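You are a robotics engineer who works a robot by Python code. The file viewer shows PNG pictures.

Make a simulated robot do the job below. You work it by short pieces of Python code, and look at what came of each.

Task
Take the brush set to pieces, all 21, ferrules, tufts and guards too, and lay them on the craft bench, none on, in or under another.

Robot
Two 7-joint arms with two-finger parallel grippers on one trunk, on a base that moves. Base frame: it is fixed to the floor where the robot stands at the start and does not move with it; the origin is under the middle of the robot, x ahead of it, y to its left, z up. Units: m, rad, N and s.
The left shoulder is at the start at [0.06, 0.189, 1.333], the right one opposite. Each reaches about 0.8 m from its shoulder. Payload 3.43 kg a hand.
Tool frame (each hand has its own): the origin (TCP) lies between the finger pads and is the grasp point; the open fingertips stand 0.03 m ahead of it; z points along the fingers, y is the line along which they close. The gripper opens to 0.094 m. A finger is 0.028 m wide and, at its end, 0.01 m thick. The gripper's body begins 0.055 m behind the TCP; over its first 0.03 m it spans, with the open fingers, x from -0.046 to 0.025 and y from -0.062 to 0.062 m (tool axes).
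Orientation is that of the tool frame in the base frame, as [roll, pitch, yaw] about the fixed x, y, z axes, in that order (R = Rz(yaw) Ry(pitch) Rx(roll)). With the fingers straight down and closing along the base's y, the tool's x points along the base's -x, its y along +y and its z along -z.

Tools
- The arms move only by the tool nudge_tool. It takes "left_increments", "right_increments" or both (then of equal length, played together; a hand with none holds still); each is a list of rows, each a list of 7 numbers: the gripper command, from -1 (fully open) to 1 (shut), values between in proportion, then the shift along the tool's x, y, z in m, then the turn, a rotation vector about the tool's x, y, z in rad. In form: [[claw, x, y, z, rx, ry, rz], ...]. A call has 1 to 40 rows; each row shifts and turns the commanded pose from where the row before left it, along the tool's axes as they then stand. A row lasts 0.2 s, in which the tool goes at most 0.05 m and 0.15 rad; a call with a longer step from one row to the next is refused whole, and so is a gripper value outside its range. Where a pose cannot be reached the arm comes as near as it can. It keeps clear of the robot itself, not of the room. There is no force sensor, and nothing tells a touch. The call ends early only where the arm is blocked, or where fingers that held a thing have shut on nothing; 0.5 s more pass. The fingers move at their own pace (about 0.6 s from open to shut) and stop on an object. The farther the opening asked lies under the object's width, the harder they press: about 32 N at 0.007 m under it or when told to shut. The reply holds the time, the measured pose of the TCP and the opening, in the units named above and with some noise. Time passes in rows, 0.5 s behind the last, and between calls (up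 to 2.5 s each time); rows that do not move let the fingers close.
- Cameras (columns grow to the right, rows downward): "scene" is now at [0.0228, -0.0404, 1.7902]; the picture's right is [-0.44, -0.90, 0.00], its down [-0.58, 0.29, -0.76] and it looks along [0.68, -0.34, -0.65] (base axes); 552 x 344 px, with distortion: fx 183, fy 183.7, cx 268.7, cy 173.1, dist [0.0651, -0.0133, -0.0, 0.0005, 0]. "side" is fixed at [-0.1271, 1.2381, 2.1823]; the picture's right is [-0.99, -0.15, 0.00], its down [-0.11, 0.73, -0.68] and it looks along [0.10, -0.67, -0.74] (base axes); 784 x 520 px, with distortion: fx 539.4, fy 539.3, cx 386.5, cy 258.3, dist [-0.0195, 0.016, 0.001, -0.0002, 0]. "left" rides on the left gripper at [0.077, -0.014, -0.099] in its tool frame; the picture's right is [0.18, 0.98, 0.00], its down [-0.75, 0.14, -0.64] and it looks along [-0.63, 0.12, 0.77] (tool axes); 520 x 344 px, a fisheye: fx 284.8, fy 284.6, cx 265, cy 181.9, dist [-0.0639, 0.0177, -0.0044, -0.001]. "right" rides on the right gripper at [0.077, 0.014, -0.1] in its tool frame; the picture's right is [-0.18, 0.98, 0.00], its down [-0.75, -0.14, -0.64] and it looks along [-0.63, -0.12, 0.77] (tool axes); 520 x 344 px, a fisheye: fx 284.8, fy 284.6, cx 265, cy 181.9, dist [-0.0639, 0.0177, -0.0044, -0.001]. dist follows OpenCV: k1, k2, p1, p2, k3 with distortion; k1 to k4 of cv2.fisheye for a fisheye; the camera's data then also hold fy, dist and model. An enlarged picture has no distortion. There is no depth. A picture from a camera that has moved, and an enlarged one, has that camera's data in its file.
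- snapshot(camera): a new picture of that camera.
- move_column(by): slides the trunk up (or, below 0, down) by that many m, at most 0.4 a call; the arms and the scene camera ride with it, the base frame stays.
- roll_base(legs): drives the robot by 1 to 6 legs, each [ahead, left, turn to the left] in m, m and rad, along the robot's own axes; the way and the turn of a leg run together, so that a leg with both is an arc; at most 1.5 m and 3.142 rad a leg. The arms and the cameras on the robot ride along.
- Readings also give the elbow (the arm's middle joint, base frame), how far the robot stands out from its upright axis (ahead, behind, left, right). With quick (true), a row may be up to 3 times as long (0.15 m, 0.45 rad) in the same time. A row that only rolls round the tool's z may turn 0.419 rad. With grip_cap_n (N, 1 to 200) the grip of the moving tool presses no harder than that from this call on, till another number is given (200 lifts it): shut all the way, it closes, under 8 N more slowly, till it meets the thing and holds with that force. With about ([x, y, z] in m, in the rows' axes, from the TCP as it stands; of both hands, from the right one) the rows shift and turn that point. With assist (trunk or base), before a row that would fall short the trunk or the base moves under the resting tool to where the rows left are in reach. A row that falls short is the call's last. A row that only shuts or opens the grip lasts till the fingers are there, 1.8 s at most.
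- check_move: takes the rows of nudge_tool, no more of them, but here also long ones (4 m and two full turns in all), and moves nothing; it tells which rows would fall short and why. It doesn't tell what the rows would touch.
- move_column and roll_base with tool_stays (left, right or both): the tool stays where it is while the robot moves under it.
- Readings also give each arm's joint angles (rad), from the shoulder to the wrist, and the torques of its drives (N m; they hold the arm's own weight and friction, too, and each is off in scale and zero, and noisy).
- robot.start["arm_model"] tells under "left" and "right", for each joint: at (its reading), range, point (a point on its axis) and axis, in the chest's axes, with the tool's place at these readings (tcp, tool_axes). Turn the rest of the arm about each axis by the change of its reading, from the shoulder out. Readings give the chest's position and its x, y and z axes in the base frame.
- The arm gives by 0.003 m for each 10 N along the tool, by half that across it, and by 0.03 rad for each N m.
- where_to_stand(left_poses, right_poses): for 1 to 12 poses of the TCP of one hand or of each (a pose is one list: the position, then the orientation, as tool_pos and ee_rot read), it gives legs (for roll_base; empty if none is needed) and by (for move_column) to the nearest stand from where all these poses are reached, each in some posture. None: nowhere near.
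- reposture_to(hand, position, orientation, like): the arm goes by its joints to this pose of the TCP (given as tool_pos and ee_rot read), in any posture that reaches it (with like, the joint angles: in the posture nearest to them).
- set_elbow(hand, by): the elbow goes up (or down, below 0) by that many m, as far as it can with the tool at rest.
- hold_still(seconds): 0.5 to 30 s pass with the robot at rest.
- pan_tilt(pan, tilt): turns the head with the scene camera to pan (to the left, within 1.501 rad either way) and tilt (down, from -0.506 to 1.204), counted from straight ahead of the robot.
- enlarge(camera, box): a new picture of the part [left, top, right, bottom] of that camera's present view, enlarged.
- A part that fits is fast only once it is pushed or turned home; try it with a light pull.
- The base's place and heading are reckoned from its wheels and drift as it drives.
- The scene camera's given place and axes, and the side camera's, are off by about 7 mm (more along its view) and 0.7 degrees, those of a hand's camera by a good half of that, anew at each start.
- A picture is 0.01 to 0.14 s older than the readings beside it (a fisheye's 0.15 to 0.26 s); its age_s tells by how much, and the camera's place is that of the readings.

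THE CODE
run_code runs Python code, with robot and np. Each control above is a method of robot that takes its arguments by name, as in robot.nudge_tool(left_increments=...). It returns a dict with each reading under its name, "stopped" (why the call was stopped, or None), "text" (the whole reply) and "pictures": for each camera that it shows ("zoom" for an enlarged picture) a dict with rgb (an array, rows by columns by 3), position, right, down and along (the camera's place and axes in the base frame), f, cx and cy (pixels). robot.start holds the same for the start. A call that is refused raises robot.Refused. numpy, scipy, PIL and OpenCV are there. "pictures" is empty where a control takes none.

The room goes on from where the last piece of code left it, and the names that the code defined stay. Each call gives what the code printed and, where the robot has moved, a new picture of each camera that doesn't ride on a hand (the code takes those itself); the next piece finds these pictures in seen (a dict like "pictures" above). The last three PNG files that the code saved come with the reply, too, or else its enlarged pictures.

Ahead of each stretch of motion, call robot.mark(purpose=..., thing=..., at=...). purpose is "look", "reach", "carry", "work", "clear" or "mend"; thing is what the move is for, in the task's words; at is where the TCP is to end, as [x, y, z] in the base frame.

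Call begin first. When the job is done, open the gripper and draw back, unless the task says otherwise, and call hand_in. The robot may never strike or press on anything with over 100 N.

Request:
begin()

```text
The code runs in /workdir/runs/start0.
time: 0.0
left_tool_pos: [0.334, 0.1103, 1.3091]
left_ee_rot: [3.141, 0.001, 3.14]
left_opening: 0.0942
left_joint angles: [-0.281, 0.033, 0.0, 2.18, 0.0, 0.93, 0.281]
left_joint torques: [0.1, -6.34, -5.27, -4.91, 0.02, 0.0, -0.02]
left_elbow: [0.105, 0.1763, 1.6488]
right_tool_pos: [0.3242, -0.131, 1.2918]
right_ee_rot: [3.141, -0.001, -3.141]
right_opening: 0.0939
right_joint angles: [-0.222, -0.028, 0.108, 2.197, 0.0, 0.864, 0.222]
right_joint torques: [-0.45, -5.94, -6.67, -3.86, 0.02, 0.04, 0.0]
right_elbow: [0.1021, -0.179, 1.6463]
trunk travel left (down, up): [-0.905, 0.085]
robot x, y, heading: [0.0034, 0.0001, -0.002]
stands out: [0.381, 0.23, 0.27, 0.267]
chest position: [0.0017, -0.0004, 1.3339]
chest axes: [[1.0, 0.0, -0.0007], [0.0, 1.0, 0.0001], [0.0007, -0.0001, 1.0]]
head pan, tilt: [-0.459, 0.703]
at 0 s; pictures: scene, side
```

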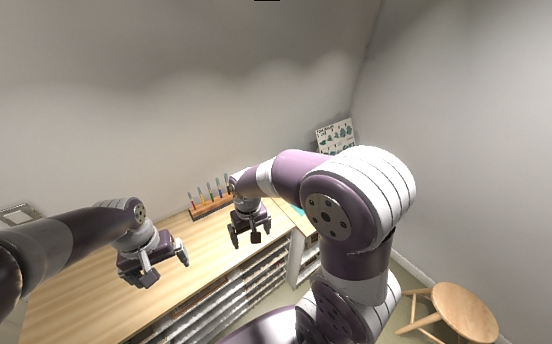

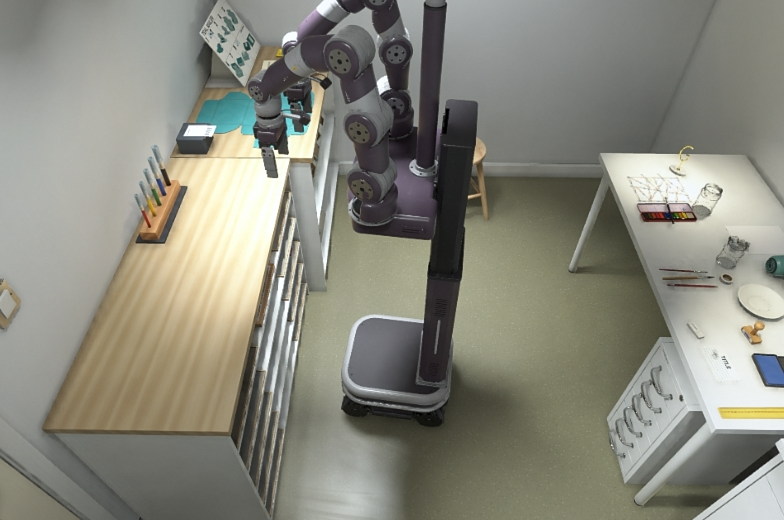

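```python
print(robot.start.keys())
print(robot.start['arm_model'])
from PIL import Image
r=robot.enlarge(camera='side',box=[115,130,215,255])
z=r['pictures']['zoom'];print({k:v for k,v in z.items() if k!='rgb'},z['rgb'].shape)
Image.fromarray(z['rgb']).save('a.png')
r=robot.enlarge(camera='scene',box=[175,165,255,230])
z2=r['pictures']['zoom'];print({k:v for k,v in z2.items() if k!='rgb'},z2['rgb'].shape)
Image.fromarray(z2['rgb']).save('b.png')
print(r['text'])
```

```text
dict_keys(['stopped', 'text', 'time', 'left_tool_pos', 'left_ee_rot', 'left_opening', 'left_joint angles', 'left_joint torques', 'left_elbow', 'right_tool_pos', 'right_ee_rot', 'right_opening', 'right_joint angles', 'right_joint torques', 'right_elbow', 'trunk travel left (down, up)', 'robot x, y, heading', 'stands out', 'chest position', 'chest axes', 'head pan, tilt', 'pictures', 'arm_model'])
{'left': {'at': [-0.28065, 0.03264, -0.00052, 2.17992, 0.0, 0.92974, 0.28065], 'range': [[-2.25147, 2.25147], [-0.31416, 2.70526], [-0.45379, 1.65806], [0.03491, 2.56563], [-2.86234, 2.86234], [-2.00713, 0.95993], [-3.00197, 3.00197]], 'point': [[0.0592, 0.1889, -0.0996], [0.0591, 0.1889, 0.0004], [0.064, 0.1875, 0.1591], [0.1021, 0.1765, 0.3167], [0.1887, 0.1515, 0.2928], [0.3304, 0.1107, 0.1829], [0.3304, 0.1107, 0.1129]], 'axis': [[-0.0007, 0.0001, 1.0], [0.277, 0.9609, 0.0001], [0.277, 0.9609, 0.0001], [0.277, 0.9609, 0.0001], [-0.7704, 0.222, 0.5976], [0.2771, 0.9609, 0.0002], [-0.0006, 0.0, 1.0]], 'slides': [False, False, False, False, False, False, False], 'tcp': [0.3305, 0.1107, -0.0221], 'tool_axes': [[-1.0, 0.0001, -0.0006], [0.0001, 1.0, 0.0], [0.0006, 0.0, -1.0]]}, 'right': {'at': [-0.22113, -0.02862, 0.10856, 2.19772, 0.0, 0.86411, 0.22113], 'range': [[-2.25147, 2.25147], [-0.31416, 2.70526], [-0.45379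, 1.65806], [0.03491, 2.56563], [-2.86234, 2.86234], [-2.00713, 0.95993], [-3.00197, 3.00197]], 'point': [[0.0592, -0.1888, -0.0995], [0.0591, -0.1888, 0.0005], [0.0546, -0.1897, 0.1591], [0.1006, -0.1794, 0.3147], [0.1868, -0.16, 0.2849], [0.3233, -0.1294, 0.1655], [0.3234, -0.1294, 0.0955]], 'axis': [[0.0007, -0.0001, -1.0], [-0.2193, 0.9757, -0.0002], [-0.2193, 0.9757, -0.0002], [-0.2193, 0.9757, -0.0002], [0.7424, 0.1667, -0.6489], [-0.2193, 0.9757, -0.0002], [0.0006, -0.0001, -1.0]], 'slides': [False, False, False, False, False, False, False], 'tcp': [0.3234, -0.1294, -0.0395], 'tool_axes': [[-1.0, 0.0, -0.0006], [0.0, 1.0, -0.0001], [0.0006, -0.0001, -1.0]]}}
{'position': array([-0.1271,  1.2381,  2.1823]), 'right': array([-0.9881, -0.1539,  0.    ]), 'down': array([-0.1132,  0.7272, -0.677 ]), 'along': array([ 0.1042, -0.669 , -0.736 ]), 'f': 2233.2, 'cx': 1312.1, 'cy': 534.5, 'age_s': 0.056} (521, 784, 3)
{'position': array([ 0.0228, -0.0404,  1.7902]), 'right': array([-4.425e-01, -8.968e-01,  2.000e-04]), 'down': array([-0.5804,  0.2862, -0.7624]), 'along': array([ 0.6836, -0.3375, -0.6471]), 'f': 984.5, 'cx': 560.8, 'cy': 43.5, 'age_s': 0.021} (347, 552, 3)
5.38 times; it has an f, cx and cy of its own
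at 0 s; pictures: a.png, b.png
```

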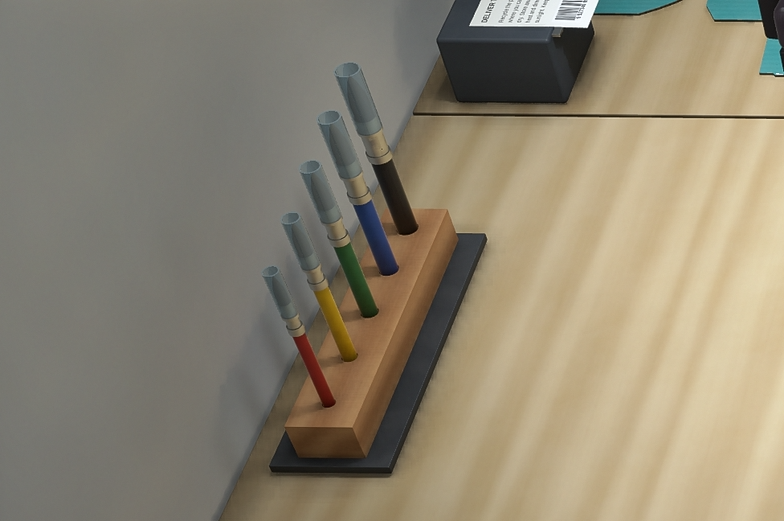

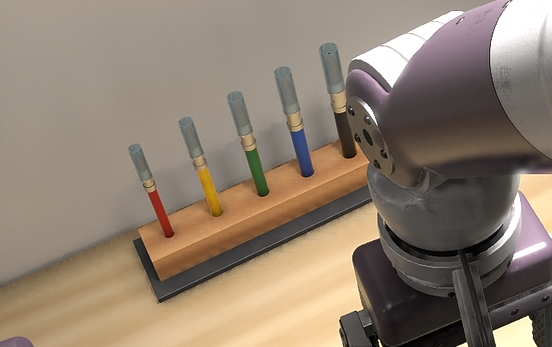

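```python
import cv2
def zoom(cam,box,name=None):
    r=robot.enlarge(camera=cam,box=box); z=r['pictures']['zoom']
    if name: Image.fromarray(z['rgb']).save(name)
    return z
def info(z): return {k:v for k,v in z.items() if k!='rgb'}
zs=zoom('side',[125,138,185,218],'a.png')
zc=zoom('scene',[183,170,238,210],'b.png')
print(info(zs),info(zc))
l=robot.snapshot(camera='left')['pictures']['left']; r=robot.snapshot(camera='right')['pictures']['right']
print(info(l),info(r))
Image.fromarray(np.hstack([l['rgb'],r['rgb']])).save('c.png')
for k,v in robot.start['pictures'].items(): print(k,info(v))
```

```text
{'position': array([-0.1271,  1.2381,  2.1823]), 'right': array([-0.9881, -0.1539,  0.    ]), 'down': array([-0.1132,  0.7272, -0.677 ]), 'along': array([ 0.1042, -0.669 , -0.736 ]), 'f': 3485.3, 'cx': 1893.0, 'cy': 781.7, 'age_s': 0.056} {'position': array([ 0.0228, -0.0404,  1.7902]), 'right': array([-4.425e-01, -8.968e-01,  2.000e-04]), 'down': array([-0.5804,  0.2862, -0.7624]), 'along': array([ 0.6836, -0.3375, -0.6471]), 'f': 1599.1, 'cx': 779.1, 'cy': 26.6, 'age_s': 0.021}
{'position': array([0.2551, 0.0966, 1.4108]), 'right': array([-1.841e-01,  9.829e-01,  5.000e-04]), 'down': array([0.7529, 0.1407, 0.643 ]), 'along': array([ 0.6319,  0.1188, -0.766 ]), 'f': 284.8, 'cx': 265.0, 'cy': 181.9, 'fy': 284.6, 'dist': array([-0.0639,  0.0177, -0.0044, -0.001 ]), 'model': 'fisheye', 'age_s': 0.163} {'position': array([ 0.2478, -0.1148,  1.3924]), 'right': array([0.1832, 0.9831, 0.0018]), 'down': array([ 0.7531, -0.1414,  0.6427]), 'along': array([ 0.632 , -0.1164, -0.7661]), 'f': 284.8, 'cx': 265.0, 'cy': 181.9, 'fy': 284.6, 'dist': array([-0.0639,  0.0177, -0.0044, -0.001 ]), 'model': 'fisheye', 'age_s': 0.204}
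scene {'position': array([ 0.0228, -0.0404,  1.7902]), 'right': array([-4.425e-01, -8.968e-01,  2.000e-04]), 'down': array([-0.5804,  0.2862, -0.7624]), 'along': array([ 0.6836, -0.3375, -0.6471]), 'f': 183.0, 'cx': 268.7, 'cy': 173.1, 'fy': 183.7, 'dist': array([ 0.0651, -0.0133, -0.    ,  0.0005,  0.    ]), 'model': 'radial', 'age_s': 0.021}
right {'position': array([ 0.2478, -0.1148,  1.3924]), 'right': array([0.1832, 0.9831, 0.0018]), 'down': array([ 0.7531, -0.1414,  0.6427]), 'along': array([ 0.632 , -0.1164, -0.7661]), 'f': 284.8, 'cx': 265.0, 'cy': 181.9, 'fy': 284.6, 'dist': array([-0.0639,  0.0177, -0.0044, -0.001 ]), 'model': 'fisheye', 'age_s': 0.204}
left {'position': array([0.2551, 0.0966, 1.4108]), 'right': array([-1.841e-01,  9.829e-01,  5.000e-04]), 'down': array([0.7529, 0.1407, 0.643 ]), 'along': array([ 0.6319,  0.1188, -0.766 ]), 'f': 284.8, 'cx': 265.0, 'cy': 181.9, 'fy': 284.6, 'dist': array([-0.0639,  0.0177, -0.0044, -0.001 ]), 'model': 'fisheye', 'age_s': 0.163}
side {'position': array([-0.1271,  1.2381,  2.1823]), 'right': array([-0.9881, -0.1539,  0.    ]), 'down': array([-0.1132,  0.7272, -0.677 ]), 'along': array([ 0.1042, -0.669 , -0.736 ]), 'f': 539.4, 'cx': 386.5, 'cy': 258.3, 'fy': 539.3, 'dist': array([-0.0195,  0.016 ,  0.001 , -0.0002,  0.    ]), 'model': 'radial', 'age_s': 0.056}
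at 0 s; pictures: a.png, b.png, c.png
```

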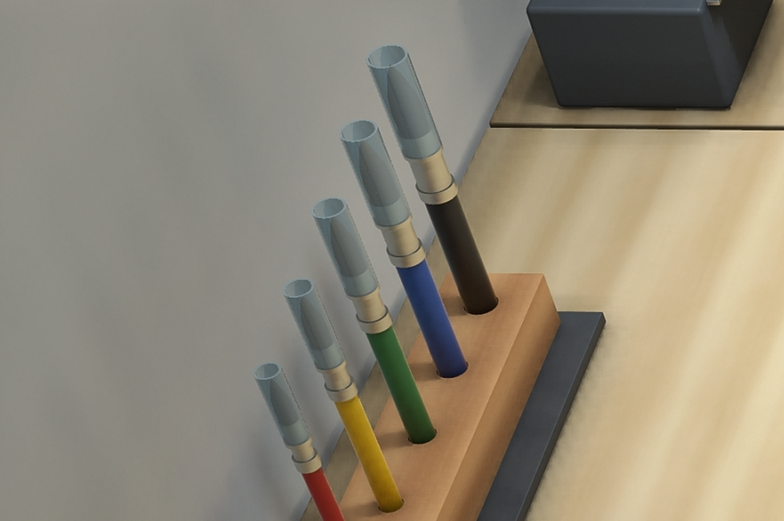

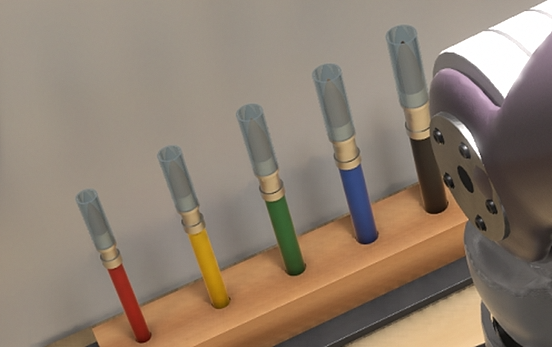

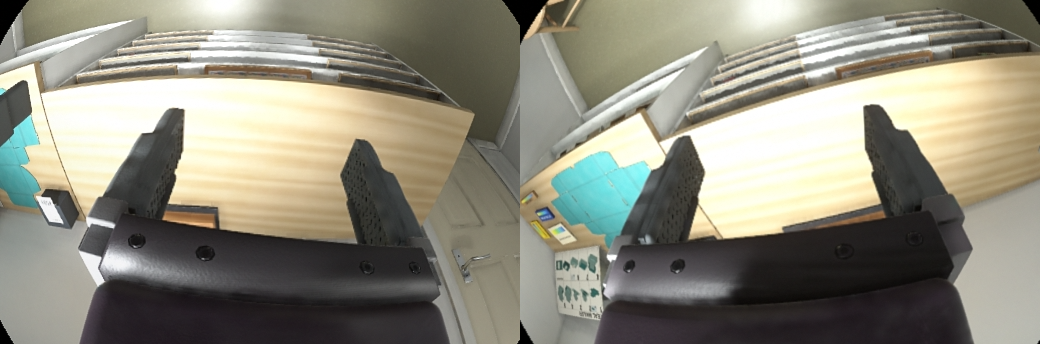

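```python
np.set_printoptions(precision=4,suppress=True,linewidth=160)
def ray(c,u,v):
    f=c['f'];fy=c.get('fy',f)
    K=np.array([[f,0,c['cx']],[0,fy,c['cy']],[0,0,1.]])
    p=np.array([[[u,v]]],float)
    if c.get('model')=='fisheye': x,y=cv2.fisheye.undistortPoints(p,K,np.array(c['dist'],float))[0,0]
    elif c.get('model')=='radial': x,y=cv2.undistortPoints(p,K,np.array(c['dist'],float))[0,0]
    else: x,y=(u-c['cx'])/f,(v-c['cy'])/fy
    d=np.array(c['along'])+x*np.array(c['right'])+y*np.array(c['down'])
    return np.array(c['position'],float),d/np.linalg.norm(d)
def proj(c,P):
    P=np.atleast_2d(np.array(P,float))-np.array(c['position'])
    Q=np.stack([P@c['right'],P@c['down'],P@c['along']],1)
    f=c['f'];fy=c.get('fy',f)
    K=np.array([[f,0,c['cx']],[0,fy,c['cy']],[0,0,1.]])
    if c.get('model')=='fisheye': return cv2.fisheye.projectPoints(Q[:,None],np.zeros(3),np.zeros(3),K,np.array(c['dist'],float))[0][:,0]
    d=np.array(c['dist'],float) if c.get('model')=='radial' else np.zeros(5)
    return cv2.projectPoints(Q[:,None],np.zeros(3),np.zeros(3),K,d)[0][:,0]
def tri(*rays):
    A=np.zeros((3,3));b=np.zeros(3)
    for o,d in rays:
        M=np.eye(3)-np.outer(d,d);A+=M;b+=M@o
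    p=np.linalg.solve(A,b)
    return p,[round(float(np.linalg.norm(np.cross(p-o,d))),4) for o,d in rays]
def onz(r,z):
    o,d=r;return o+d*(z-o[2])/d[2]
tops_s=[(267,370),(298,287),(329,208),(358,131),(388,56)]
tops_c=[(87,195),(169,152),(250,110),(327,70),(402,32)]
hole_s=[None,(388,504),(421,435),(452,369),(481,305)]
hole_c=[(144,338),(219,301),(295,269),(367,237),(437,207)]
for a,b in zip(tops_s,tops_c): print('top',*tri(ray(zs,*a),ray(zc,*b)))
for a,b in zip(hole_s[1:],hole_c[1:]): print('hole',*tri(ray(zs,*a),ray(zc,*b)))
print('hole0',*tri(ray(z,328,403),ray(z2,168,234)))
for nm,a,b in [('block top front-left',(353,428),(152,261)),('block top back-left',(286,428),(137,229)),('block bottom fl',(365,458),(160,281)),('base top fl',(391,468),(158,297)),('base bl',(271,467),(134,241))]:
    print(nm,*tri(ray(z,*a),ray(z2,*b)))
```

```text
top [0.8814 0.0437 1.0303] [0.0056, 0.0056]
top [ 0.8899 -0.0122  1.0376] [0.0054, 0.0054]
top [ 0.8992 -0.0693  1.0435] [0.0047, 0.0047]
top [ 0.908  -0.1259  1.0502] [0.0043, 0.0043]
top [ 0.9157 -0.1827  1.0573] [0.0041, 0.0041]
hole [ 0.8899 -0.0111  0.8869] [0.0066, 0.0066]
hole [ 0.8977 -0.0682  0.8854] [0.0068, 0.0068]
hole [ 0.906  -0.1249  0.8843] [0.0065, 0.0065]
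hole [ 0.9147 -0.1823  0.8825] [0.0068, 0.0068]
hole0 [0.8807 0.0452 0.8878] [0.0064, 0.0064]
block top front-left [0.8491 0.0681 0.8867] [0.0056, 0.0056]
block top back-left [0.9039 0.0765 0.8866] [0.0053, 0.0053]
block bottom fl [0.8491 0.0686 0.8513] [0.0066, 0.0066]
base top fl [0.8255 0.0744 0.8506] [0.0046, 0.0046]
base bl [0.925  0.0875 0.8479] [0.0061, 0.0061]
at 0 s; pictures: none, as the robot has not moved
```

```python
S=robot.start['pictures']['side'];C=robot.start['pictures']['scene']
for nm,p in [('front near',(232,433)),('back near',(43,429)),('front far',(290,159)),('back far',(171,157))]:
    print(nm,onz(ray(S,*p),0.842))
for nm,p in [('front R',(296,227)),('front',(200,288)),('front',(118,343)),('back',(187,208)),('backL',(30,290))]:
    print('scene',nm,onz(ray(C,*p),0.842))
for nm,p in [('front L corner',(474,113)),('front R corner',(43,92)),('mid',(260,80))]:
    print('left',nm,onz(ray(l,*p),0.842))
for nm,p in [('front R corner',(141,142)),('mid',(330,85)),('mid',(480,58))]:
    print('right',nm,onz(ray(r,*p),0.842))
a=zoom('side',[235,60,345,190],'a.png')
b=zoom('scene',[100,190,200,295],'b.png')
c=zoom('side',[200,150,500,450],'c.png')
```

```text
front near [0.3653 0.6928 0.842 ]
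back near [0.8601 0.7595 0.842 ]
front far [ 0.5355 -0.4629  0.842 ]
back far [ 1.0223 -0.4024  0.842 ]
scene front R [ 0.5125 -0.4625  0.842 ]
scene front [0.4432 0.0995 0.842 ]
scene front [0.4003 0.3986 0.842 ]
scene back [0.9466 0.093  0.842 ]
scene backL [0.7798 0.7555 0.842 ]
left front L corner [0.3769 0.702  0.842 ]
left front R corner [ 0.5226 -0.4631  0.842 ]
left mid [0.453  0.1234 0.842 ]
right front R corner [ 0.521  -0.4725  0.842 ]
right mid [ 0.4689 -0.018   0.842 ]
right mid [0.4119 0.3866 0.842 ]
at 0 s; pictures: a.png, b.png, c.png
```

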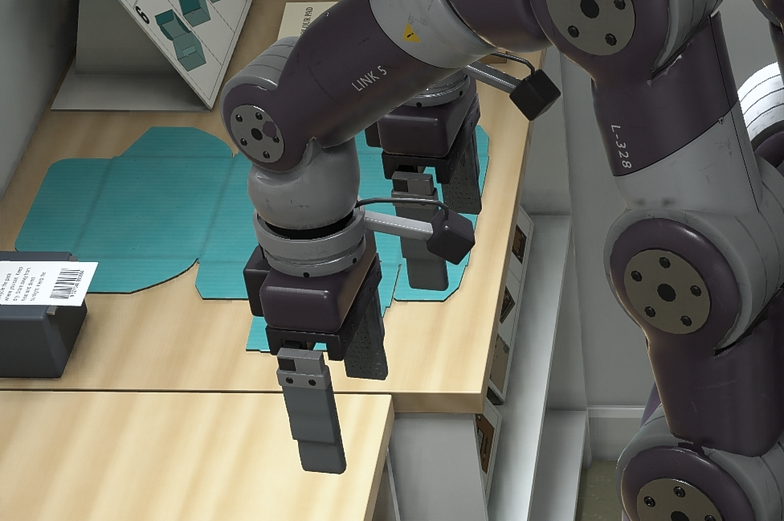

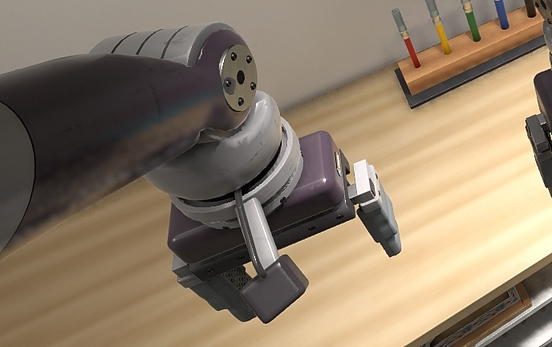

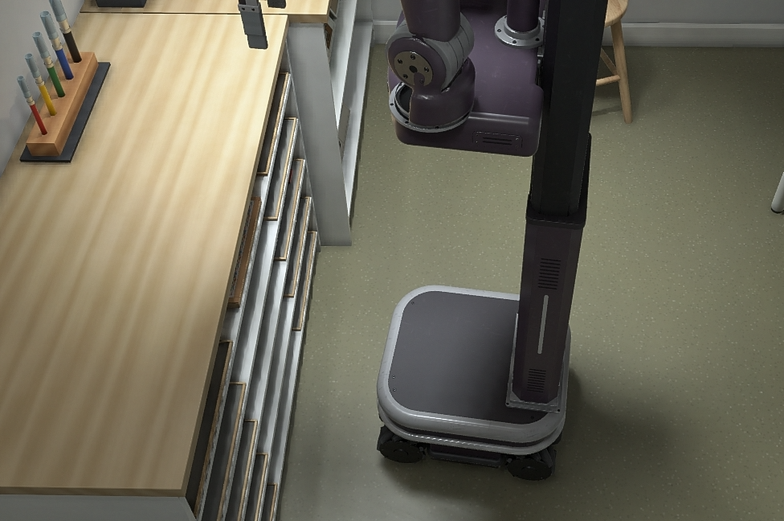

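```python
from scipy.spatial.transform import Rotation as Rot, Slerp
from scipy.optimize import least_squares
AM=robot.start['arm_model']
def fk(side,q,full=False):
    m=AM[side];R=np.eye(3);t=np.zeros(3);pts=[];ax=[]
    for i in range(7):
        a=np.array(m['axis'][i]);a=a/np.linalg.norm(a);p=np.array(m['point'][i])
        pts.append(R@p+t);ax.append(R@a)
        Ri=Rot.from_rotvec(a*(q[i]-m['at'][i])).as_matrix()
        t=R@(p-Ri@p)+t;R=R@Ri
    P=R@np.array(m['tcp'])+t;Rt=R@np.array(m['tool_axes']).T
    return (P,Rt,np.array(pts),np.array(ax)) if full else (P,Rt)
def ik(side,P,R,q0):
    lo,hi=np.array(AM[side]['range']).T
    q0=np.clip(q0,lo+1e-4,hi-1e-4)
    def f(q):
        p,r_=fk(side,q)
        return np.r_[(p-P)*10,Rot.from_matrix(r_@R.T).as_rotvec()*2,0.01*(q-q0)]
    s=least_squares(f,q0,bounds=(lo,hi))
    return s.x,np.linalg.norm(s.fun[:3])/10,np.linalg.norm(s.fun[3:6])/2
def Rz(a): return Rot.from_euler('z',a).as_matrix()
def Rxz(x,z):
    z=np.array(z,float);z/=np.linalg.norm(z);x=np.array(x,float);x-=z*(x@z);x/=np.linalg.norm(x)
    return np.stack([x,np.cross(z,x),z],1)
rad=np.radians
# bench coordinates (u,v,z)
for ch in ([0.14,-0.06,1.20],[0.14,-0.06,1.15]):
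    ch=np.array(ch);print('chest',ch)
    for v in (-0.303,-0.188,-0.073):
        R=Rz(rad(25))@Rxz([0,0,1],[1,0,0]);P=np.array([0.88,v,0.93])-0.023*R[:,2]
        print('pick',v,*ik('right',P-ch,R,np.array([0,.8,.3,1.2,-.4,-.8,-2.7])))
    R=Rxz([1,0,0],[0,1,0]);P=np.array([0.58,-0.01,0.96])
    print('hold',*ik('right',P-ch,R,np.array([0,.8,.3,1.2,-1.4,-1.4,-1.2])))
    R=Rxz([1,0,0],[0,0,-1])
    for v in (-0.17,0.03):
        print('lay',*ik('right',np.array([0.62,v,0.872])-ch,R,np.array([0,.8,.3,1.2,0,.4,-2.7])))
    R=Rxz([-1,0,0],[0,0,-1])
    for P in ([0.63,0.013,1.02],[0.68,0.013,1.02],[0.735,0.013,0.985],[0.70,0.33,0.872],[0.53,0.1,0.872],[0.53,0.33,0.872]):
        print('P',P,*ik('left',np.array(P)-ch,R,np.array([0,.8,.3,1.2,0,.4,0])))
print(robot.snapshot(camera='left')['text'])
print(robot.snapshot(camera='left').keys())
for p in [(378,378),(405,295),(382,420),(560,440)]: print(onz(ray(c,*p),0.2),onz(ray(c,*p),0.15))
print(onz(ray(c,318,250),0),onz(ray(c,275,515),0))
```

```text
chest [ 0.14 -0.06  1.2 ]
pick -0.303 [ 0.3074  1.6249  0.1623  0.7046 -0.8577 -1.1086 -2.6658] 1.1301217205103468e-05 6.365209510359365e-05
pick -0.188 [ 0.0747  1.503   0.2843  0.8114 -0.5801 -1.1027 -2.8541] 5.767502240131585e-06 3.3420244553095665e-05
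pick -0.073 [-0.1662  1.5262  0.2659  0.781  -0.3177 -1.0246 -2.9722] 6.34037882216755e-06 3.1214683506797246e-05
hold [-0.0887  1.1205  0.5521  1.2806 -1.4837 -1.5543 -1.3823] 1.1573860671131383e-06 9.114483075707026e-06
lay [-0.1853  0.867   0.4592  1.3842  0.0005  0.4319 -2.9567] 7.720829995933343e-07 1.640946772080953e-05
lay [-0.5853  1.1219  0.2733  1.0543  0.0007  0.6926 -2.5568] 3.6830774291089493e-06 2.7030478545036612e-05
P [0.63, 0.013, 1.02] [-0.2628  0.5968  0.3288  1.4687  0.0002  0.7481  0.2627] 1.926398236421152e-06 1.5133864942020852e-05
P [0.68, 0.013, 1.02] [-0.2365  0.7686  0.2444  1.2439  0.0002  0.8854  0.2365] 1.9460392049645317e-06 2.1897128714567542e-05
P [0.735, 0.013, 0.985] [-0.213   1.2107 -0.2087  1.1667  0.0002  0.9599  0.213 ] 0.001406569940455155 0.013837984381332834
P [0.7, 0.33, 0.872] [ 0.3819  1.2899  0.152   0.8555 -0.0004  0.8448 -0.3815] 8.262729498520347e-06 5.486767611273073e-05
P [0.53, 0.1, 0.872] [-0.0871  0.6481  0.6325  1.7132 -0.0003  0.1486  0.0876] 3.3237291835799276e-06 2.852436987890527e-05
P [0.53, 0.33, 0.872] [ 0.5463  0.7636  0.5373  1.5326 -0.0017  0.3087 -0.5445] 3.4450027867697054e-06 5.98318587828622e-05
chest [ 0.14 -0.06  1.15]
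pick -0.303 [ 0.3073  1.4     0.2577  0.8617 -0.8476 -1.1268 -2.6889] 5.921441571344649e-06 4.1967164891643356e-05
pick -0.188 [ 0.0747  1.2995  0.3564  0.9529 -0.5773 -1.1111 -2.8603] 2.9895119741622737e-06 2.2814068652481234e-05
pick -0.073 [-0.1662  1.3186  0.3429  0.9249 -0.3153 -1.0372 -2.977 ] 3.2967933307298956e-06 2.2622969529621762e-05
hold [-0.0887  0.9529  0.5642  1.4066 -1.4842 -1.5517 -1.353 ] 1.4047783812856012e-06 6.9750211880247456e-06
lay [-0.1853  0.7402  0.4354  1.4615  0.0004  0.5052 -2.9567] 1.2868299709868762e-06 1.4385202888762804e-05
lay [-0.5853  0.9957  0.2713  1.1252  0.0007  0.75   -2.5568] 2.8947733448230027e-06 2.4605050119785762e-05
P [0.63, 0.013, 1.02] [-0.2628  0.5233  0.2794  1.4721  0.0002  0.8676  0.2627] 2.1524464023449104e-06 1.4862521433193814e-05
P [0.68, 0.013, 1.02] [-0.2365  0.8894 -0.1951  1.4837  0.0002  0.9599  0.2365] 0.00042721144825290565 0.004385380507296788
P [0.735, 0.013, 0.985] [-0.213   1.0849 -0.2134  1.2559  0.0002  0.9599  0.213 ] 0.005471874961927549 0.05502039986292646
P [0.7, 0.33, 0.872] [ 0.3819  1.156   0.1651  0.9308 -0.0004  0.8904 -0.3815] 6.474390678776877e-06 4.7897660984452596e-05
P [0.53, 0.1, 0.872] [-0.0871  0.5101  0.5817  1.811  -0.0002  0.2395  0.0874] 3.701768106417153e-06 2.4852142378037527e-05
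P [0.53, 0.33, 0.872] [ 0.5462  0.6328  0.5029  1.617  -0.0013  0.3895 -0.5449] 3.7156008605486353e-06 5.085818760970843e-05
taken
dict_keys(['stopped', 'text', 'taken', 'pictures'])
[0.2426 0.0857 0.2   ] [0.2519 0.0566 0.15  ]
[ 0.2249 -0.1681  0.2   ] [ 0.2337 -0.2036  0.15  ]
[0.2097 0.1948 0.2   ] [0.2182 0.1685 0.15  ]
[-0.2075  0.1816  0.2   ] [-0.2095  0.1549  0.15  ]
[ 0.5493 -0.4326  0.    ] [0.4457 0.3765 0.    ]
at 0 s; pictures: none, as the robot has not moved
```

```python
YAW=rad(7.7);B=Rz(YAW)
robot.mark(purpose='reach',thing='brush set',at=[0.487,-0.137,1.162])
st=robot.roll_base(legs=[[0.141,-0.060,YAW+0.002]]);print(st['stopped'])
st=robot.move_column(by=-0.13);print(st['stopped'])
robot.mark(purpose='look',thing='brush set',at=list(st['right_tool_pos']))
st=robot.pan_tilt(pan=0.0,tilt=0.85);print(st['text'])
C=robot.snapshot(camera='scene')['pictures']['scene']
pp=proj(C,[[0.88,0.1,1.06],[0.83,-0.25,0.83],[0.82,0.1,0.83],[0.92,-0.24,1.07]]);print(pp)
zc2=zoom('scene',[int(pp[:,0].min()),int(pp[:,1].min()),int(pp[:,0].max()),int(pp[:,1].max())],'a.png');print(info(zc2))
```

```text
None
None
time: 5.3
left_tool_pos: [0.4558, 0.1037, 1.1799]
left_ee_rot: [3.14, -0.002, -3.007]
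left_opening: 0.0942
left_joint angles: [-0.283, 0.033, 0.002, 2.18, 0.0, 0.929, 0.283]
left_joint torques: [0.02, -6.38, -5.28, -4.83, 0.03, -0.01, -0.03]
left_elbow: [0.2221, 0.1408, 1.5198]
right_tool_pos: [0.4815, -0.135, 1.1617]
right_ee_rot: [-3.141, -0.003, -3.007]
right_opening: 0.0939
right_joint angles: [-0.22, -0.03, 0.112, 2.197, 0.0, 0.864, 0.22]
right_joint torques: [-0.35, -5.84, -6.66, -3.91, 0.02, 0.01, 0.02]
right_elbow: [0.2655, -0.2134, 1.5179]
trunk travel left (down, up): [-0.775, 0.215]
robot x, y, heading: [0.1425, -0.0496, 0.13]
stands out: [0.381, 0.253, 0.27, 0.267]
chest position: [0.143, -0.0489, 1.2029]
chest axes: [[0.9911, 0.1333, -0.0007], [-0.1333, 0.9911, 0.0001], [0.0007, 0.0, 1.0]]
head pan, tilt: [0.0, 0.848]
[[258.6828 141.7993]
 [320.5099 185.2087]
 [258.5816 180.0757]
 [327.9632 140.7046]]
{'position': array([ 0.1671, -0.0465,  1.6477]), 'right': array([ 0.133 , -0.9911, -0.0001]), 'down': array([-0.7439, -0.0998, -0.6608]), 'along': array([ 0.6549,  0.0879, -0.7506]), 'f': 1418.7, 'cx': 93.1, 'cy': 254.6, 'age_s': 0.034}
at 5 s; pictures: scene, side, a.png
```

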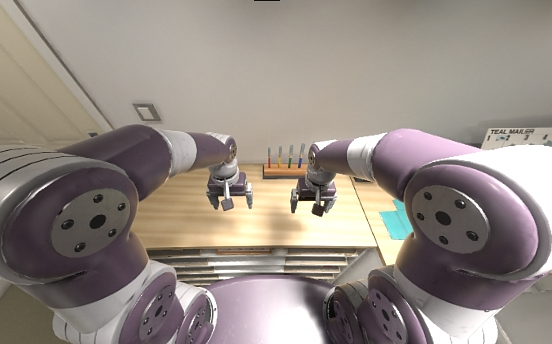

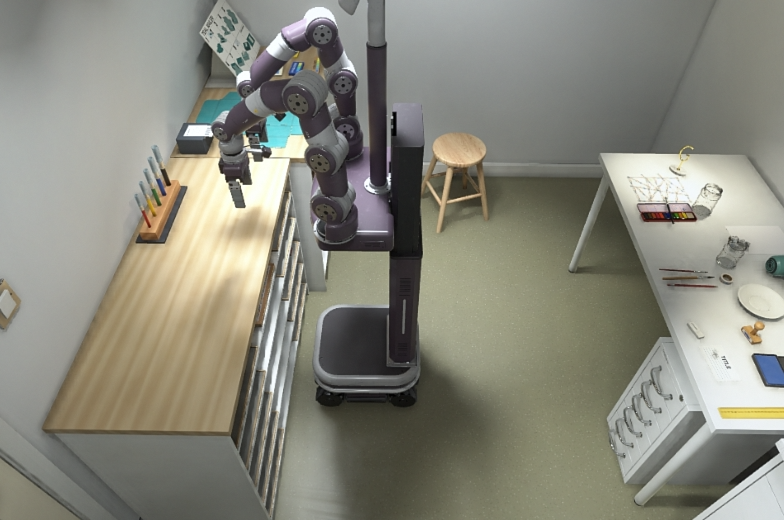

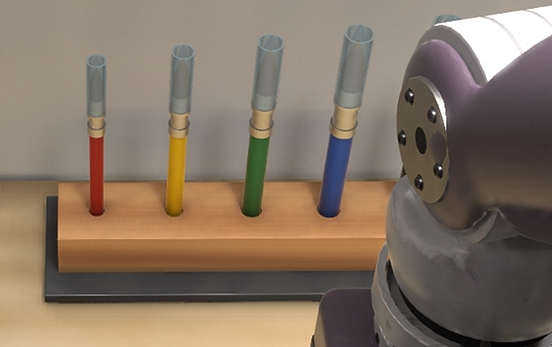

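```python
def chest(s): return np.array(s['chest position']),np.array(s['chest axes']).T
def meas(s,side):
    return B.T@np.array(s[side+'_tool_pos']),B.T@Rot.from_euler('xyz',s[side+'_ee_rot']).as_matrix()
def fkb(side,q,s=None):
    c0,Rc=chest(s or st);p,R=fk(side,q);return B.T@(c0+Rc@p),B.T@Rc@R
def ikb(side,P,R,q0):
    c0,Rc=chest(st);return ik(side,Rc.T@(B@P-c0),Rc.T@B@R,np.array(q0,float))
def tob(c):
    c=dict(c)
    for k in('position','right','down','along'): c[k]=B.T@np.array(c[k])
    return c
for s_ in ('left','right'):
    print(meas(st,s_)[0],fkb(s_,st[s_+'_joint angles'])[0], '|',meas(robot.start,s_)[0],fkb(s_,robot.start[s_+'_joint angles'],robot.start)[0])
import itertools
HP=np.array(list(itertools.product([-.046,.025],[-.065,.065],[-.055,-.085]))+list(itertools.product([-.055,.04],[-.068,.068],[-.085,-.13]))+list(itertools.product([.06,.1],[-.035,.035],[-.085,-.135]))+list(itertools.product([-.014,.014],[-.058,.058],[.03]))+list(itertools.product([-.045,.045],[-.05,.05],[-.17,-.24])))
Rpick=Rz(rad(22))@Rxz([0,0,1],[1,0,0])
Ppre=np.array([0.882,-0.303,0.945])-0.12*Rpick[:,2]
qpre,e1,e2=ikb('right',Ppre,Rpick,[0,.8,.3,1.2,-.4,-.8,-2.7]);print(qpre,e1,e2)
q0=np.array(st['right_joint angles'])
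for t in np.linspace(0,1,9):
    p,R=fkb('right',q0+(qpre-q0)*t);W=p+HP@R.T
    print(p,W.min(0),W.max(0))
L1=tob(robot.snapshot(camera='left')['pictures']['left']);R1=tob(robot.snapshot(camera='right')['pictures']['right'])
for i in range(4): print(info(robot.snapshot(camera='right')['pictures']['right']))
Image.fromarray(np.hstack([L1['rgb'],R1['rgb']])).save('a.png')
fR=zoom('right',[100,80,420,260],'b.png');fL=zoom('left',[100,80,420,260],'c.png');print(info(fR),info(fL))
st1=st
```

```text
[0.4656 0.0417 1.1799] [0.4652 0.0423 1.1798] | [0.3458 0.0646 1.3091] [0.3438 0.0648 1.3113]
[ 0.4591 -0.1983  1.1617] [ 0.4582 -0.1976  1.1628] | [ 0.3037 -0.1733  1.2918] [ 0.3051 -0.1719  1.2943]
[ 0.4098  1.2623  0.4832  1.0679 -0.8219 -1.3429 -2.9032] 2.938104821202993e-06 2.8788676247606828e-05
[ 0.4582 -0.1976  1.1628] [ 0.3583 -0.2656  1.1327] [ 0.5134 -0.1296  1.4028]
[ 0.5519 -0.2177  1.1382] [ 0.4196 -0.2935  1.1001] [ 0.6085 -0.1303  1.3863]
[ 0.6363 -0.242   1.113 ] [ 0.476  -0.3355  1.0633] [ 0.6953 -0.1506  1.3592]
[ 0.7072 -0.2675  1.0863] [ 0.516  -0.3716  1.0271] [ 0.7728 -0.1909  1.3164]
[ 0.7611 -0.2914  1.058 ] [ 0.5478 -0.3979  0.9945] [ 0.8235 -0.2317  1.2609]
[ 0.7954 -0.3121  1.0284] [ 0.5575 -0.429   0.9632] [ 0.85   -0.2392  1.2115]
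[ 0.8086 -0.3284  0.9986] [ 0.5675 -0.4414  0.9417] [ 0.847  -0.2587  1.1498]
[ 0.8002 -0.3402  0.9703] [ 0.5521 -0.4678  0.9122] [ 0.8442 -0.2746  1.1001]
[ 0.7708 -0.348   0.945 ] [ 0.5295 -0.4842  0.89  ] [ 0.8203 -0.2829  1.045 ]
{'position': array([ 0.4038, -0.1304,  1.261 ]), 'right': array([ 0.0515,  0.9987, -0.0009]), 'down': array([ 0.7661, -0.0389,  0.6416]), 'along': array([ 0.6407, -0.0338, -0.767 ]), 'f': 284.8, 'cx': 265.0, 'cy': 181.9, 'fy': 284.6, 'dist': array([-0.0639,  0.0177, -0.0044, -0.001 ]), 'model': 'fisheye', 'age_s': 0.216}
{'position': array([ 0.4038, -0.1304,  1.261 ]), 'right': array([ 0.0515,  0.9987, -0.0009]), 'down': array([ 0.7661, -0.0389,  0.6416]), 'along': array([ 0.6407, -0.0338, -0.767 ]), 'f': 284.8, 'cx': 265.0, 'cy': 181.9, 'fy': 284.6, 'dist': array([-0.0639,  0.0177, -0.0044, -0.001 ]), 'model': 'fisheye', 'age_s': 0.216}
{'position': array([ 0.4038, -0.1304,  1.261 ]), 'right': array([ 0.0515,  0.9987, -0.0009]), 'down': array([ 0.7661, -0.0389,  0.6416]), 'along': array([ 0.6407, -0.0338, -0.767 ]), 'f': 284.8, 'cx': 265.0, 'cy': 181.9, 'fy': 284.6, 'dist': array([-0.0639,  0.0177, -0.0044, -0.001 ]), 'model': 'fisheye', 'age_s': 0.216}
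{'position': array([ 0.4038, -0.1304,  1.261 ]), 'right': array([ 0.0515,  0.9987, -0.0009]), 'down': array([ 0.7661, -0.0389,  0.6416]), 'along': array([ 0.6407, -0.0338, -0.767 ]), 'f': 284.8, 'cx': 265.0, 'cy': 181.9, 'fy': 284.6, 'dist': array([-0.0639,  0.0177, -0.0044, -0.001 ]), 'model': 'fisheye', 'age_s': 0.216}
{'position': array([ 0.4038, -0.1304,  1.261 ]), 'right': array([ 0.0515,  0.9987, -0.0009]), 'down': array([ 0.7661, -0.0389,  0.6416]), 'along': array([ 0.6407, -0.0338, -0.767 ]), 'f': 377.7, 'cx': 270.6, 'cy': 281.1, 'age_s': 0.216} {'position': array([0.3821, 0.0798, 1.2801]), 'right': array([-0.314 ,  0.9494,  0.0002]), 'down': array([0.7285, 0.2407, 0.6413]), 'along': array([ 0.6088,  0.2015, -0.7673]), 'f': 377.7, 'cx': 270.6, 'cy': 281.1, 'age_s': 0.176}
at 5 s; pictures: a.png, b.png, c.png
```

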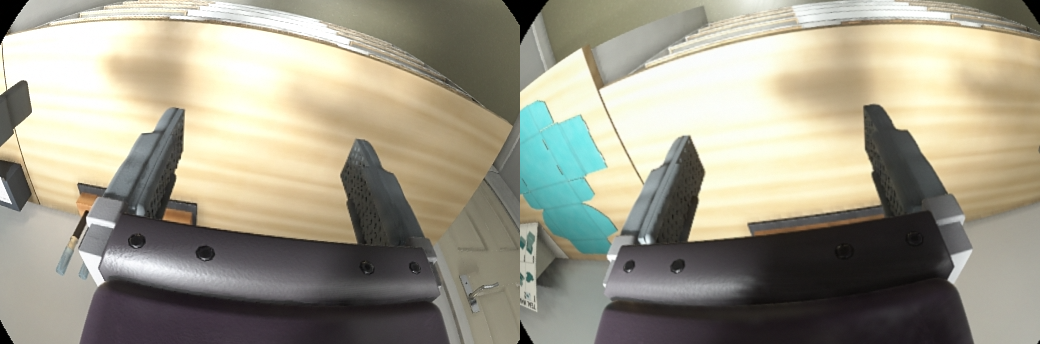

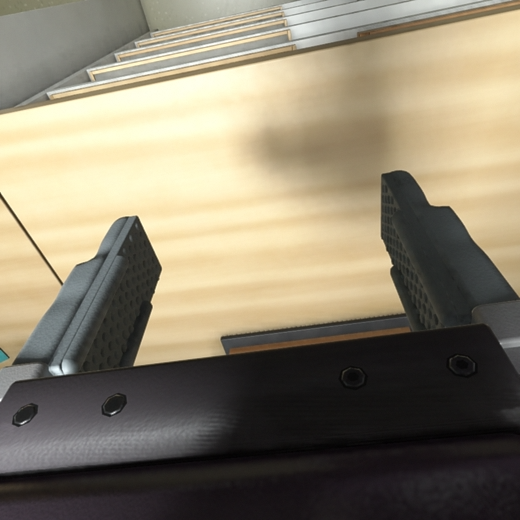

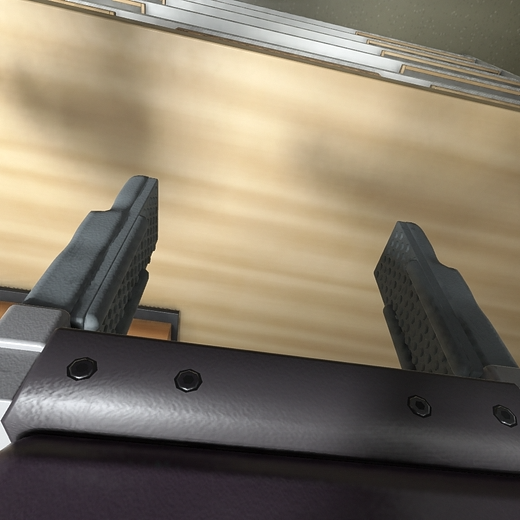

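```python
def eul(R): return list(map(float,Rot.from_matrix(B@R).as_euler('xyz')))
def bp(P): return [round(float(x),4) for x in B@np.array(P)]
Ppre=np.array([0.882,-0.303,0.99])-0.135*Rpick[:,2]
qpre,e1,e2=ikb('right',Ppre,Rpick,qpre);print(qpre,e1,e2)
robot.mark(purpose='reach',thing='black brush',at=bp(np.array([0.882,-0.303,0.935])-0.022*Rpick[:,2]))
st=robot.reposture_to(hand='right',position=bp(Ppre),orientation=eul(Rpick),like=list(map(float,qpre)))
print(st['text']);print(meas(st,'right'),Ppre)
def snap(cam): return tob(robot.snapshot(camera=cam)['pictures'][cam])
def zm(cam,box,name=None): return tob(zoom(cam,[int(round(b_)) for b_ in box],name))
R2=snap('right');st2=st;P2=Ppre.copy()
Image.fromarray(R2['rgb']).resize((1040,688),Image.LANCZOS).save('a.png')
```

```text
[ 0.4358  1.078   0.5316  1.228  -0.844  -1.3652 -2.9159] 1.5807825850234044e-06 5.9288007419946165e-06
solution.py:74: UserWarning: Gimbal lock detected. Setting third angle to zero since it is not possible to uniquely determine all angles.
time: 9.2
left_tool_pos: [0.4569, 0.1024, 1.1792]
left_ee_rot: [3.14, -0.002, -3.007]
left_opening: 0.0942
left_joint angles: [-0.283, 0.042, -0.021, 2.192, 0.0, 0.929, 0.283]
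left_joint torques: [0.14, -6.31, -5.43, -4.82, 0.03, 0.01, -0.03]
left_elbow: [0.2177, 0.135, 1.5207]
right_tool_pos: [0.7972, -0.2477, 0.99]
right_ee_rot: [3.079, -1.569, 0.582]
right_opening: 0.0939
right_joint angles: [0.435, 1.028, 0.621, 1.173, -0.845, -1.354, -2.906]
right_joint torques: [-0.15, -15.41, -9.43, -2.86, 0.22, -1.09, 0.04]
right_elbow: [0.5076, -0.3146, 1.2388]
trunk travel left (down, up): [-0.775, 0.215]
robot x, y, heading: [0.1425, -0.0496, 0.13]
stands out: [0.672, 0.252, 0.269, 0.415]
chest position: [0.1449, -0.0507, 1.2036]
chest axes: [[0.9911, 0.1333, -0.0015], [-0.1333, 0.9911, 0.0006], [0.0015, -0.0004, 1.0]]
head pan, tilt: [0.0, 0.848]
(array([ 0.7568, -0.3523,  0.99  ]), array([[ 0.0016,  0.3756,  0.9268],
       [ 0.0008, -0.9268,  0.3756],
       [ 1.    ,  0.0001, -0.0018]])) [ 0.7568 -0.3536  0.99  ]
at 9 s; pictures: scene, side, a.png
```

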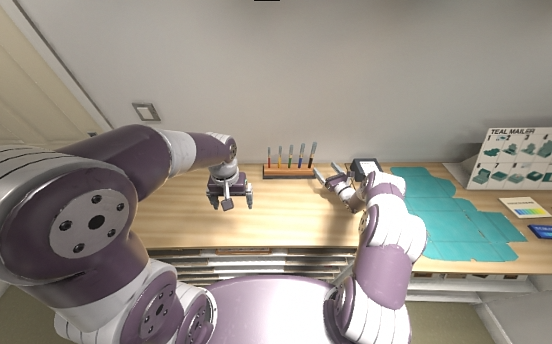

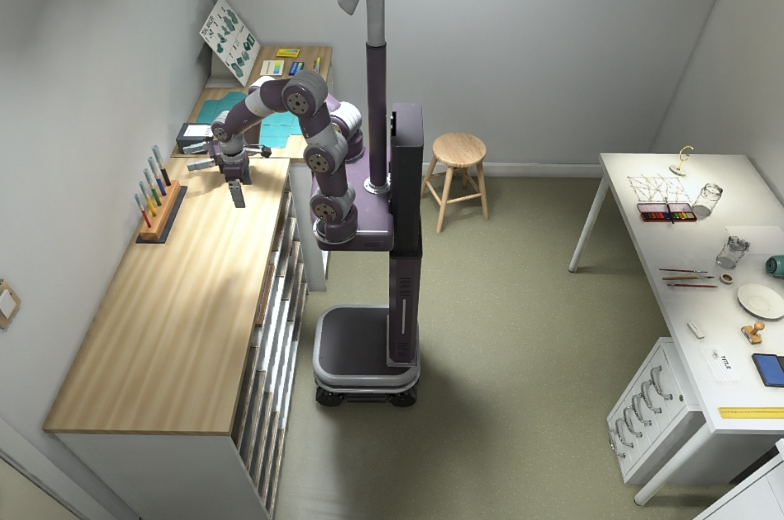

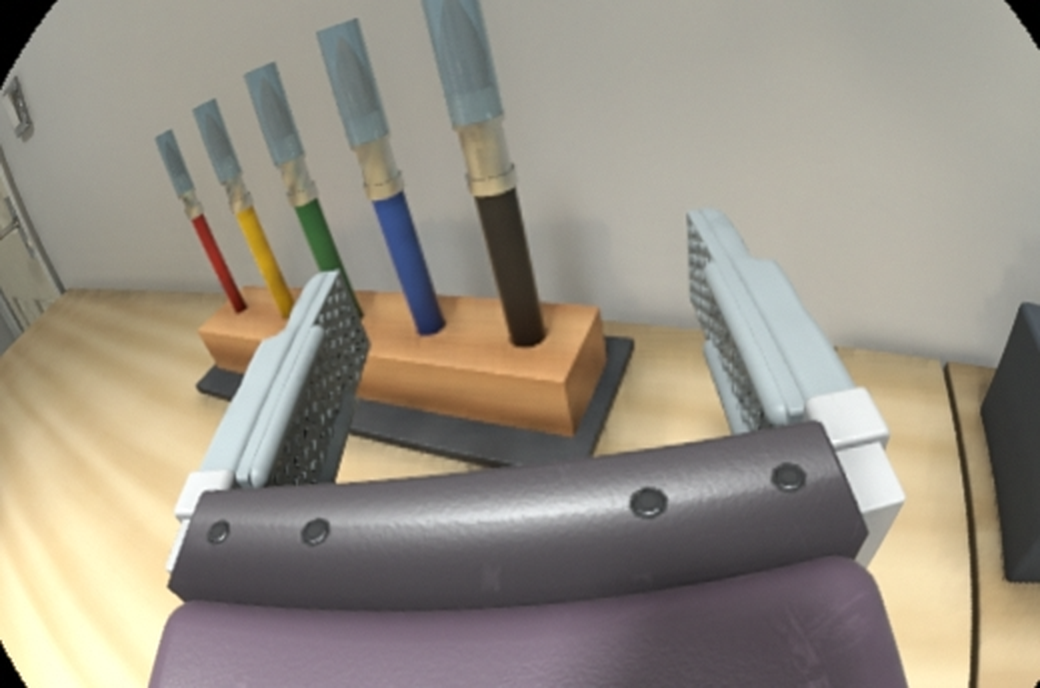

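```python
import warnings;warnings.filterwarnings('ignore')
R2a=zm('right',[150,0,280,125]);R2b=zm('right',[195,130,325,240]);R2c=zm('right',[65,25,175,135]);R2d=zm('right',[90,115,195,220])
for q_ in (R2a,R2b,R2c,R2d): print(info(q_),q_['rgb'].shape)
def grid(ims,n,name,s=1):
    rows=[np.hstack([i['rgb'] if isinstance(i,dict) else i for i in ims[k:k+n]]) for k in range(0,len(ims),n)]
    im=Image.fromarray(np.vstack(rows))
    if s!=1: im=im.resize((int(im.width*s),int(im.height*s)),Image.LANCZOS)
    im.save(name)
grid([R2a,R2c],2,'a.png');grid([R2b,R2d],2,'b.png')
R2e=zm('right',[140,125,200,185]);R2f=zm('right',[325,95,385,155])
grid([R2e,R2f],2,'c.png')
```

```text
{'position': array([ 0.6701, -0.4036,  1.0689]), 'right': array([ 0.3675, -0.9114, -0.1854]), 'down': array([-0.6503, -0.1093, -0.7518]), 'along': array([ 0.6649,  0.3969, -0.6328]), 'f': 816.8, 'cx': 450.8, 'cy': 685.9, 'age_s': 0.197} (520, 520, 3)
{'position': array([ 0.6701, -0.4036,  1.0689]), 'right': array([ 0.3675, -0.9114, -0.1854]), 'down': array([-0.6503, -0.1093, -0.7518]), 'along': array([ 0.6649,  0.3969, -0.6328]), 'f': 1096.2, 'cx': 280.5, 'cy': 246.9, 'age_s': 0.197} (520, 520, 3)
{'position': array([ 0.6701, -0.4036,  1.0689]), 'right': array([ 0.3675, -0.9114, -0.1854]), 'down': array([-0.6503, -0.1093, -0.7518]), 'along': array([ 0.6649,  0.3969, -0.6328]), 'f': 708.2, 'cx': 755.7, 'cy': 618.1, 'age_s': 0.197} (520, 520, 3)
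{'position': array([ 0.6701, -0.4036,  1.0689]), 'right': array([ 0.3675, -0.9114, -0.1854]), 'down': array([-0.6503, -0.1093, -0.7518]), 'along': array([ 0.6649,  0.3969, -0.6328]), 'f': 1048.6, 'cx': 784.3, 'cy': 326.1, 'age_s': 0.197} (520, 520, 3)
at 9 s; pictures: a.png, b.png, c.png
```

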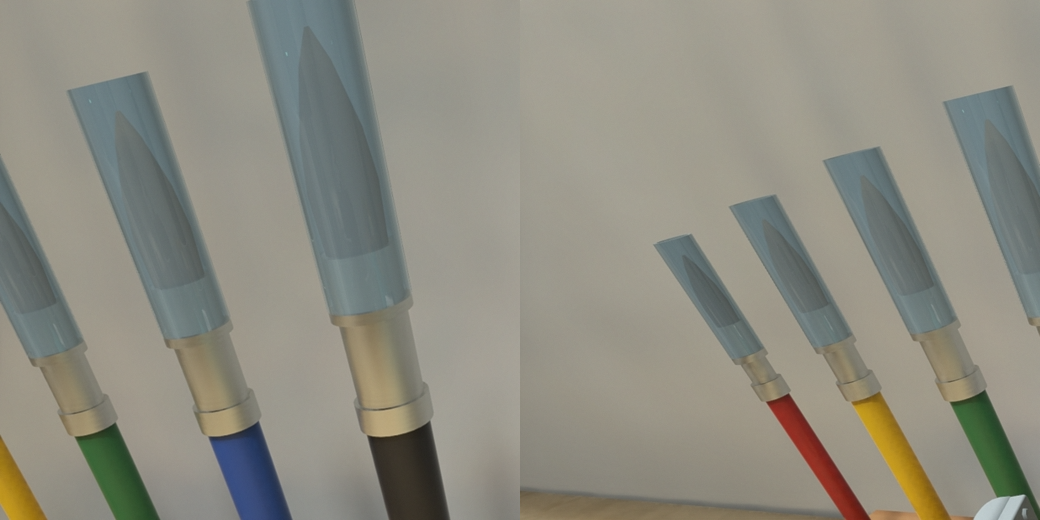

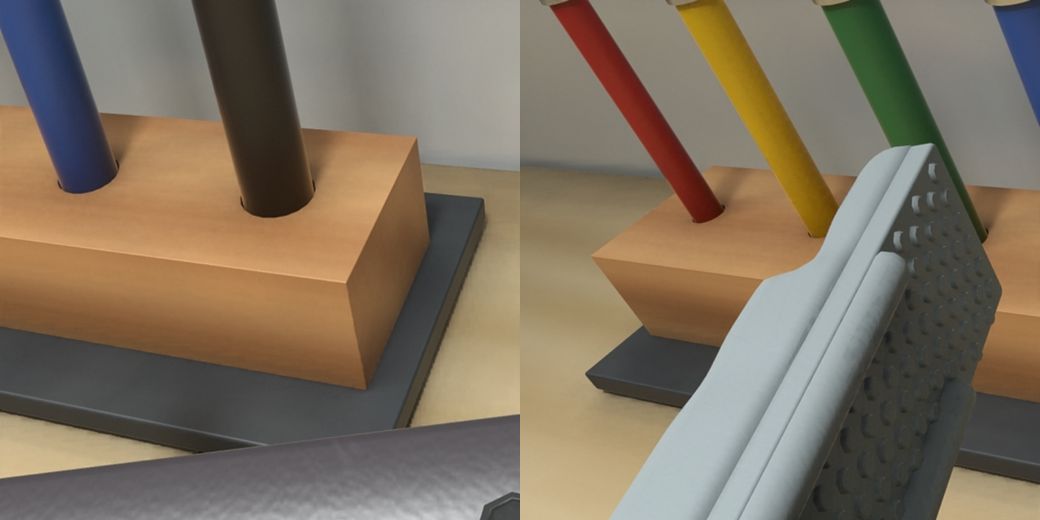

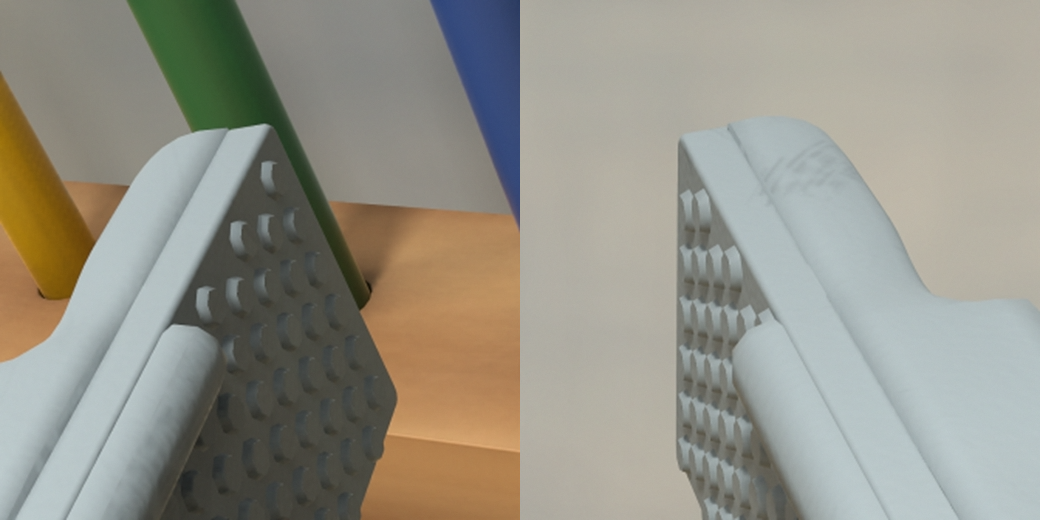

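```python
def totool(c,P,R):
    c=dict(c);c['position']=R.T@(c['position']-P)
    for k in('right','down','along'): c[k]=R.T@c[k]
    return c
for s_,side,cam in [(robot.start,'right',tob(robot.start['pictures']['right'])),(st1,'right',R1),(st2,'right',R2),(robot.start,'left',tob(robot.start['pictures']['left'])),(st1,'left',L1),(st2,'left',snap('left'))]:
    t_=totool(cam,*meas(s_,side));print(side,t_['position'],t_['right'],t_['down'],t_['along'])
e=totool(R2e,*meas(st2,'right'));f_=totool(R2f,*meas(st2,'right'))
for cam,p in [(e,(269,124)),(e,(398,398)),(f_,(159,135)),(f_,(158,470))]:
    print(onz(ray(cam,*p),0.03))
L2e=zm('left',[145,97,205,157]);L2f=zm('left',[325,128,385,188]);grid([L2e,L2f],2,'a.png')
zc3=zm('scene',[256,138,328,183],'b.png')
Z=tob(z);Z2=tob(z2);ZS=tob(zs);ZC=tob(zc);ZC2=tob(zc2)
print('black hole',*tri(ray(R2b,279,194),ray(ZS,481,303)),*tri(ray(R2b,279,194),ray(ZC,437,205)))
print('blue hole',*tri(ray(R2b,88,174),ray(ZS,452,367)),*tri(ray(R2b,88,174),ray(ZC2,329,211)))
print('red hole',*tri(ray(R2d,188,213),ray(Z,328,403)),*tri(ray(R2d,188,213),ray(ZC2,97,212)))
print('block tfl',*tri(ray(R2d,72,256),ray(Z,353,428)),*tri(ray(R2d,72,256),ray(ZC2,58,239)))
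print('plate tfl',*tri(ray(R2d,65,374),ray(Z,391,468)),*tri(ray(R2d,65,374),ray(ZC2,45,296)))
```

```text
right [ 0.0765  0.0163 -0.1005] [-0.1838  0.983  -0.0014] [-0.7524 -0.1415 -0.6435] [-0.6327 -0.1172  0.7654]
right [ 0.0767  0.0149 -0.0991] [-0.185   0.9828 -0.0002] [-0.752  -0.1417 -0.6438] [-0.6327 -0.119   0.7652]
right [ 0.0787  0.015  -0.0998] [-0.1855  0.9826 -0.0014] [-0.7529 -0.1431 -0.6424] [-0.6314 -0.1182  0.7664]
left [ 0.0788 -0.0138 -0.1018] [ 0.1857  0.9826 -0.0001] [-0.7533  0.1423 -0.6422] [-0.6309  0.1194  0.7667]
left [ 0.0764 -0.0136 -0.1001] [0.1838 0.9829 0.0017] [-0.7529  0.1418 -0.6426] [-0.6319  0.1168  0.7662]
left [ 0.0774 -0.0128 -0.0996] [0.1824 0.9832 0.0016] [-0.7531  0.1408 -0.6428] [-0.6322  0.1161  0.766 ]
[ 0.0145 -0.0502  0.03  ]
[-0.0124 -0.0502  0.03  ]
[0.0142 0.0437 0.03  ]
[-0.0145  0.0436  0.03  ]
black hole [ 0.8744 -0.2877  0.8993] [0.0043, 0.0043] [ 0.8547 -0.2951  0.9074] [0.0025, 0.0025]
blue hole [ 0.8727 -0.2296  0.9014] [0.0044, 0.0044] [ 0.8563 -0.2386  0.9066] [0.0023, 0.0023]
red hole [ 0.8698 -0.058   0.905 ] [0.0043, 0.0043] [ 0.8558 -0.0722  0.9074] [0.0031, 0.0031]
block tfl [ 0.8408 -0.0303  0.9046] [0.0041, 0.0041] [ 0.8292 -0.0445  0.9071] [0.0024, 0.0024]
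plate tfl [ 0.8178 -0.0213  0.8682] [0.0043, 0.0043] [ 0.8071 -0.0347  0.8713] [0.0026, 0.0026]
at 9 s; pictures: a.png, b.png
```

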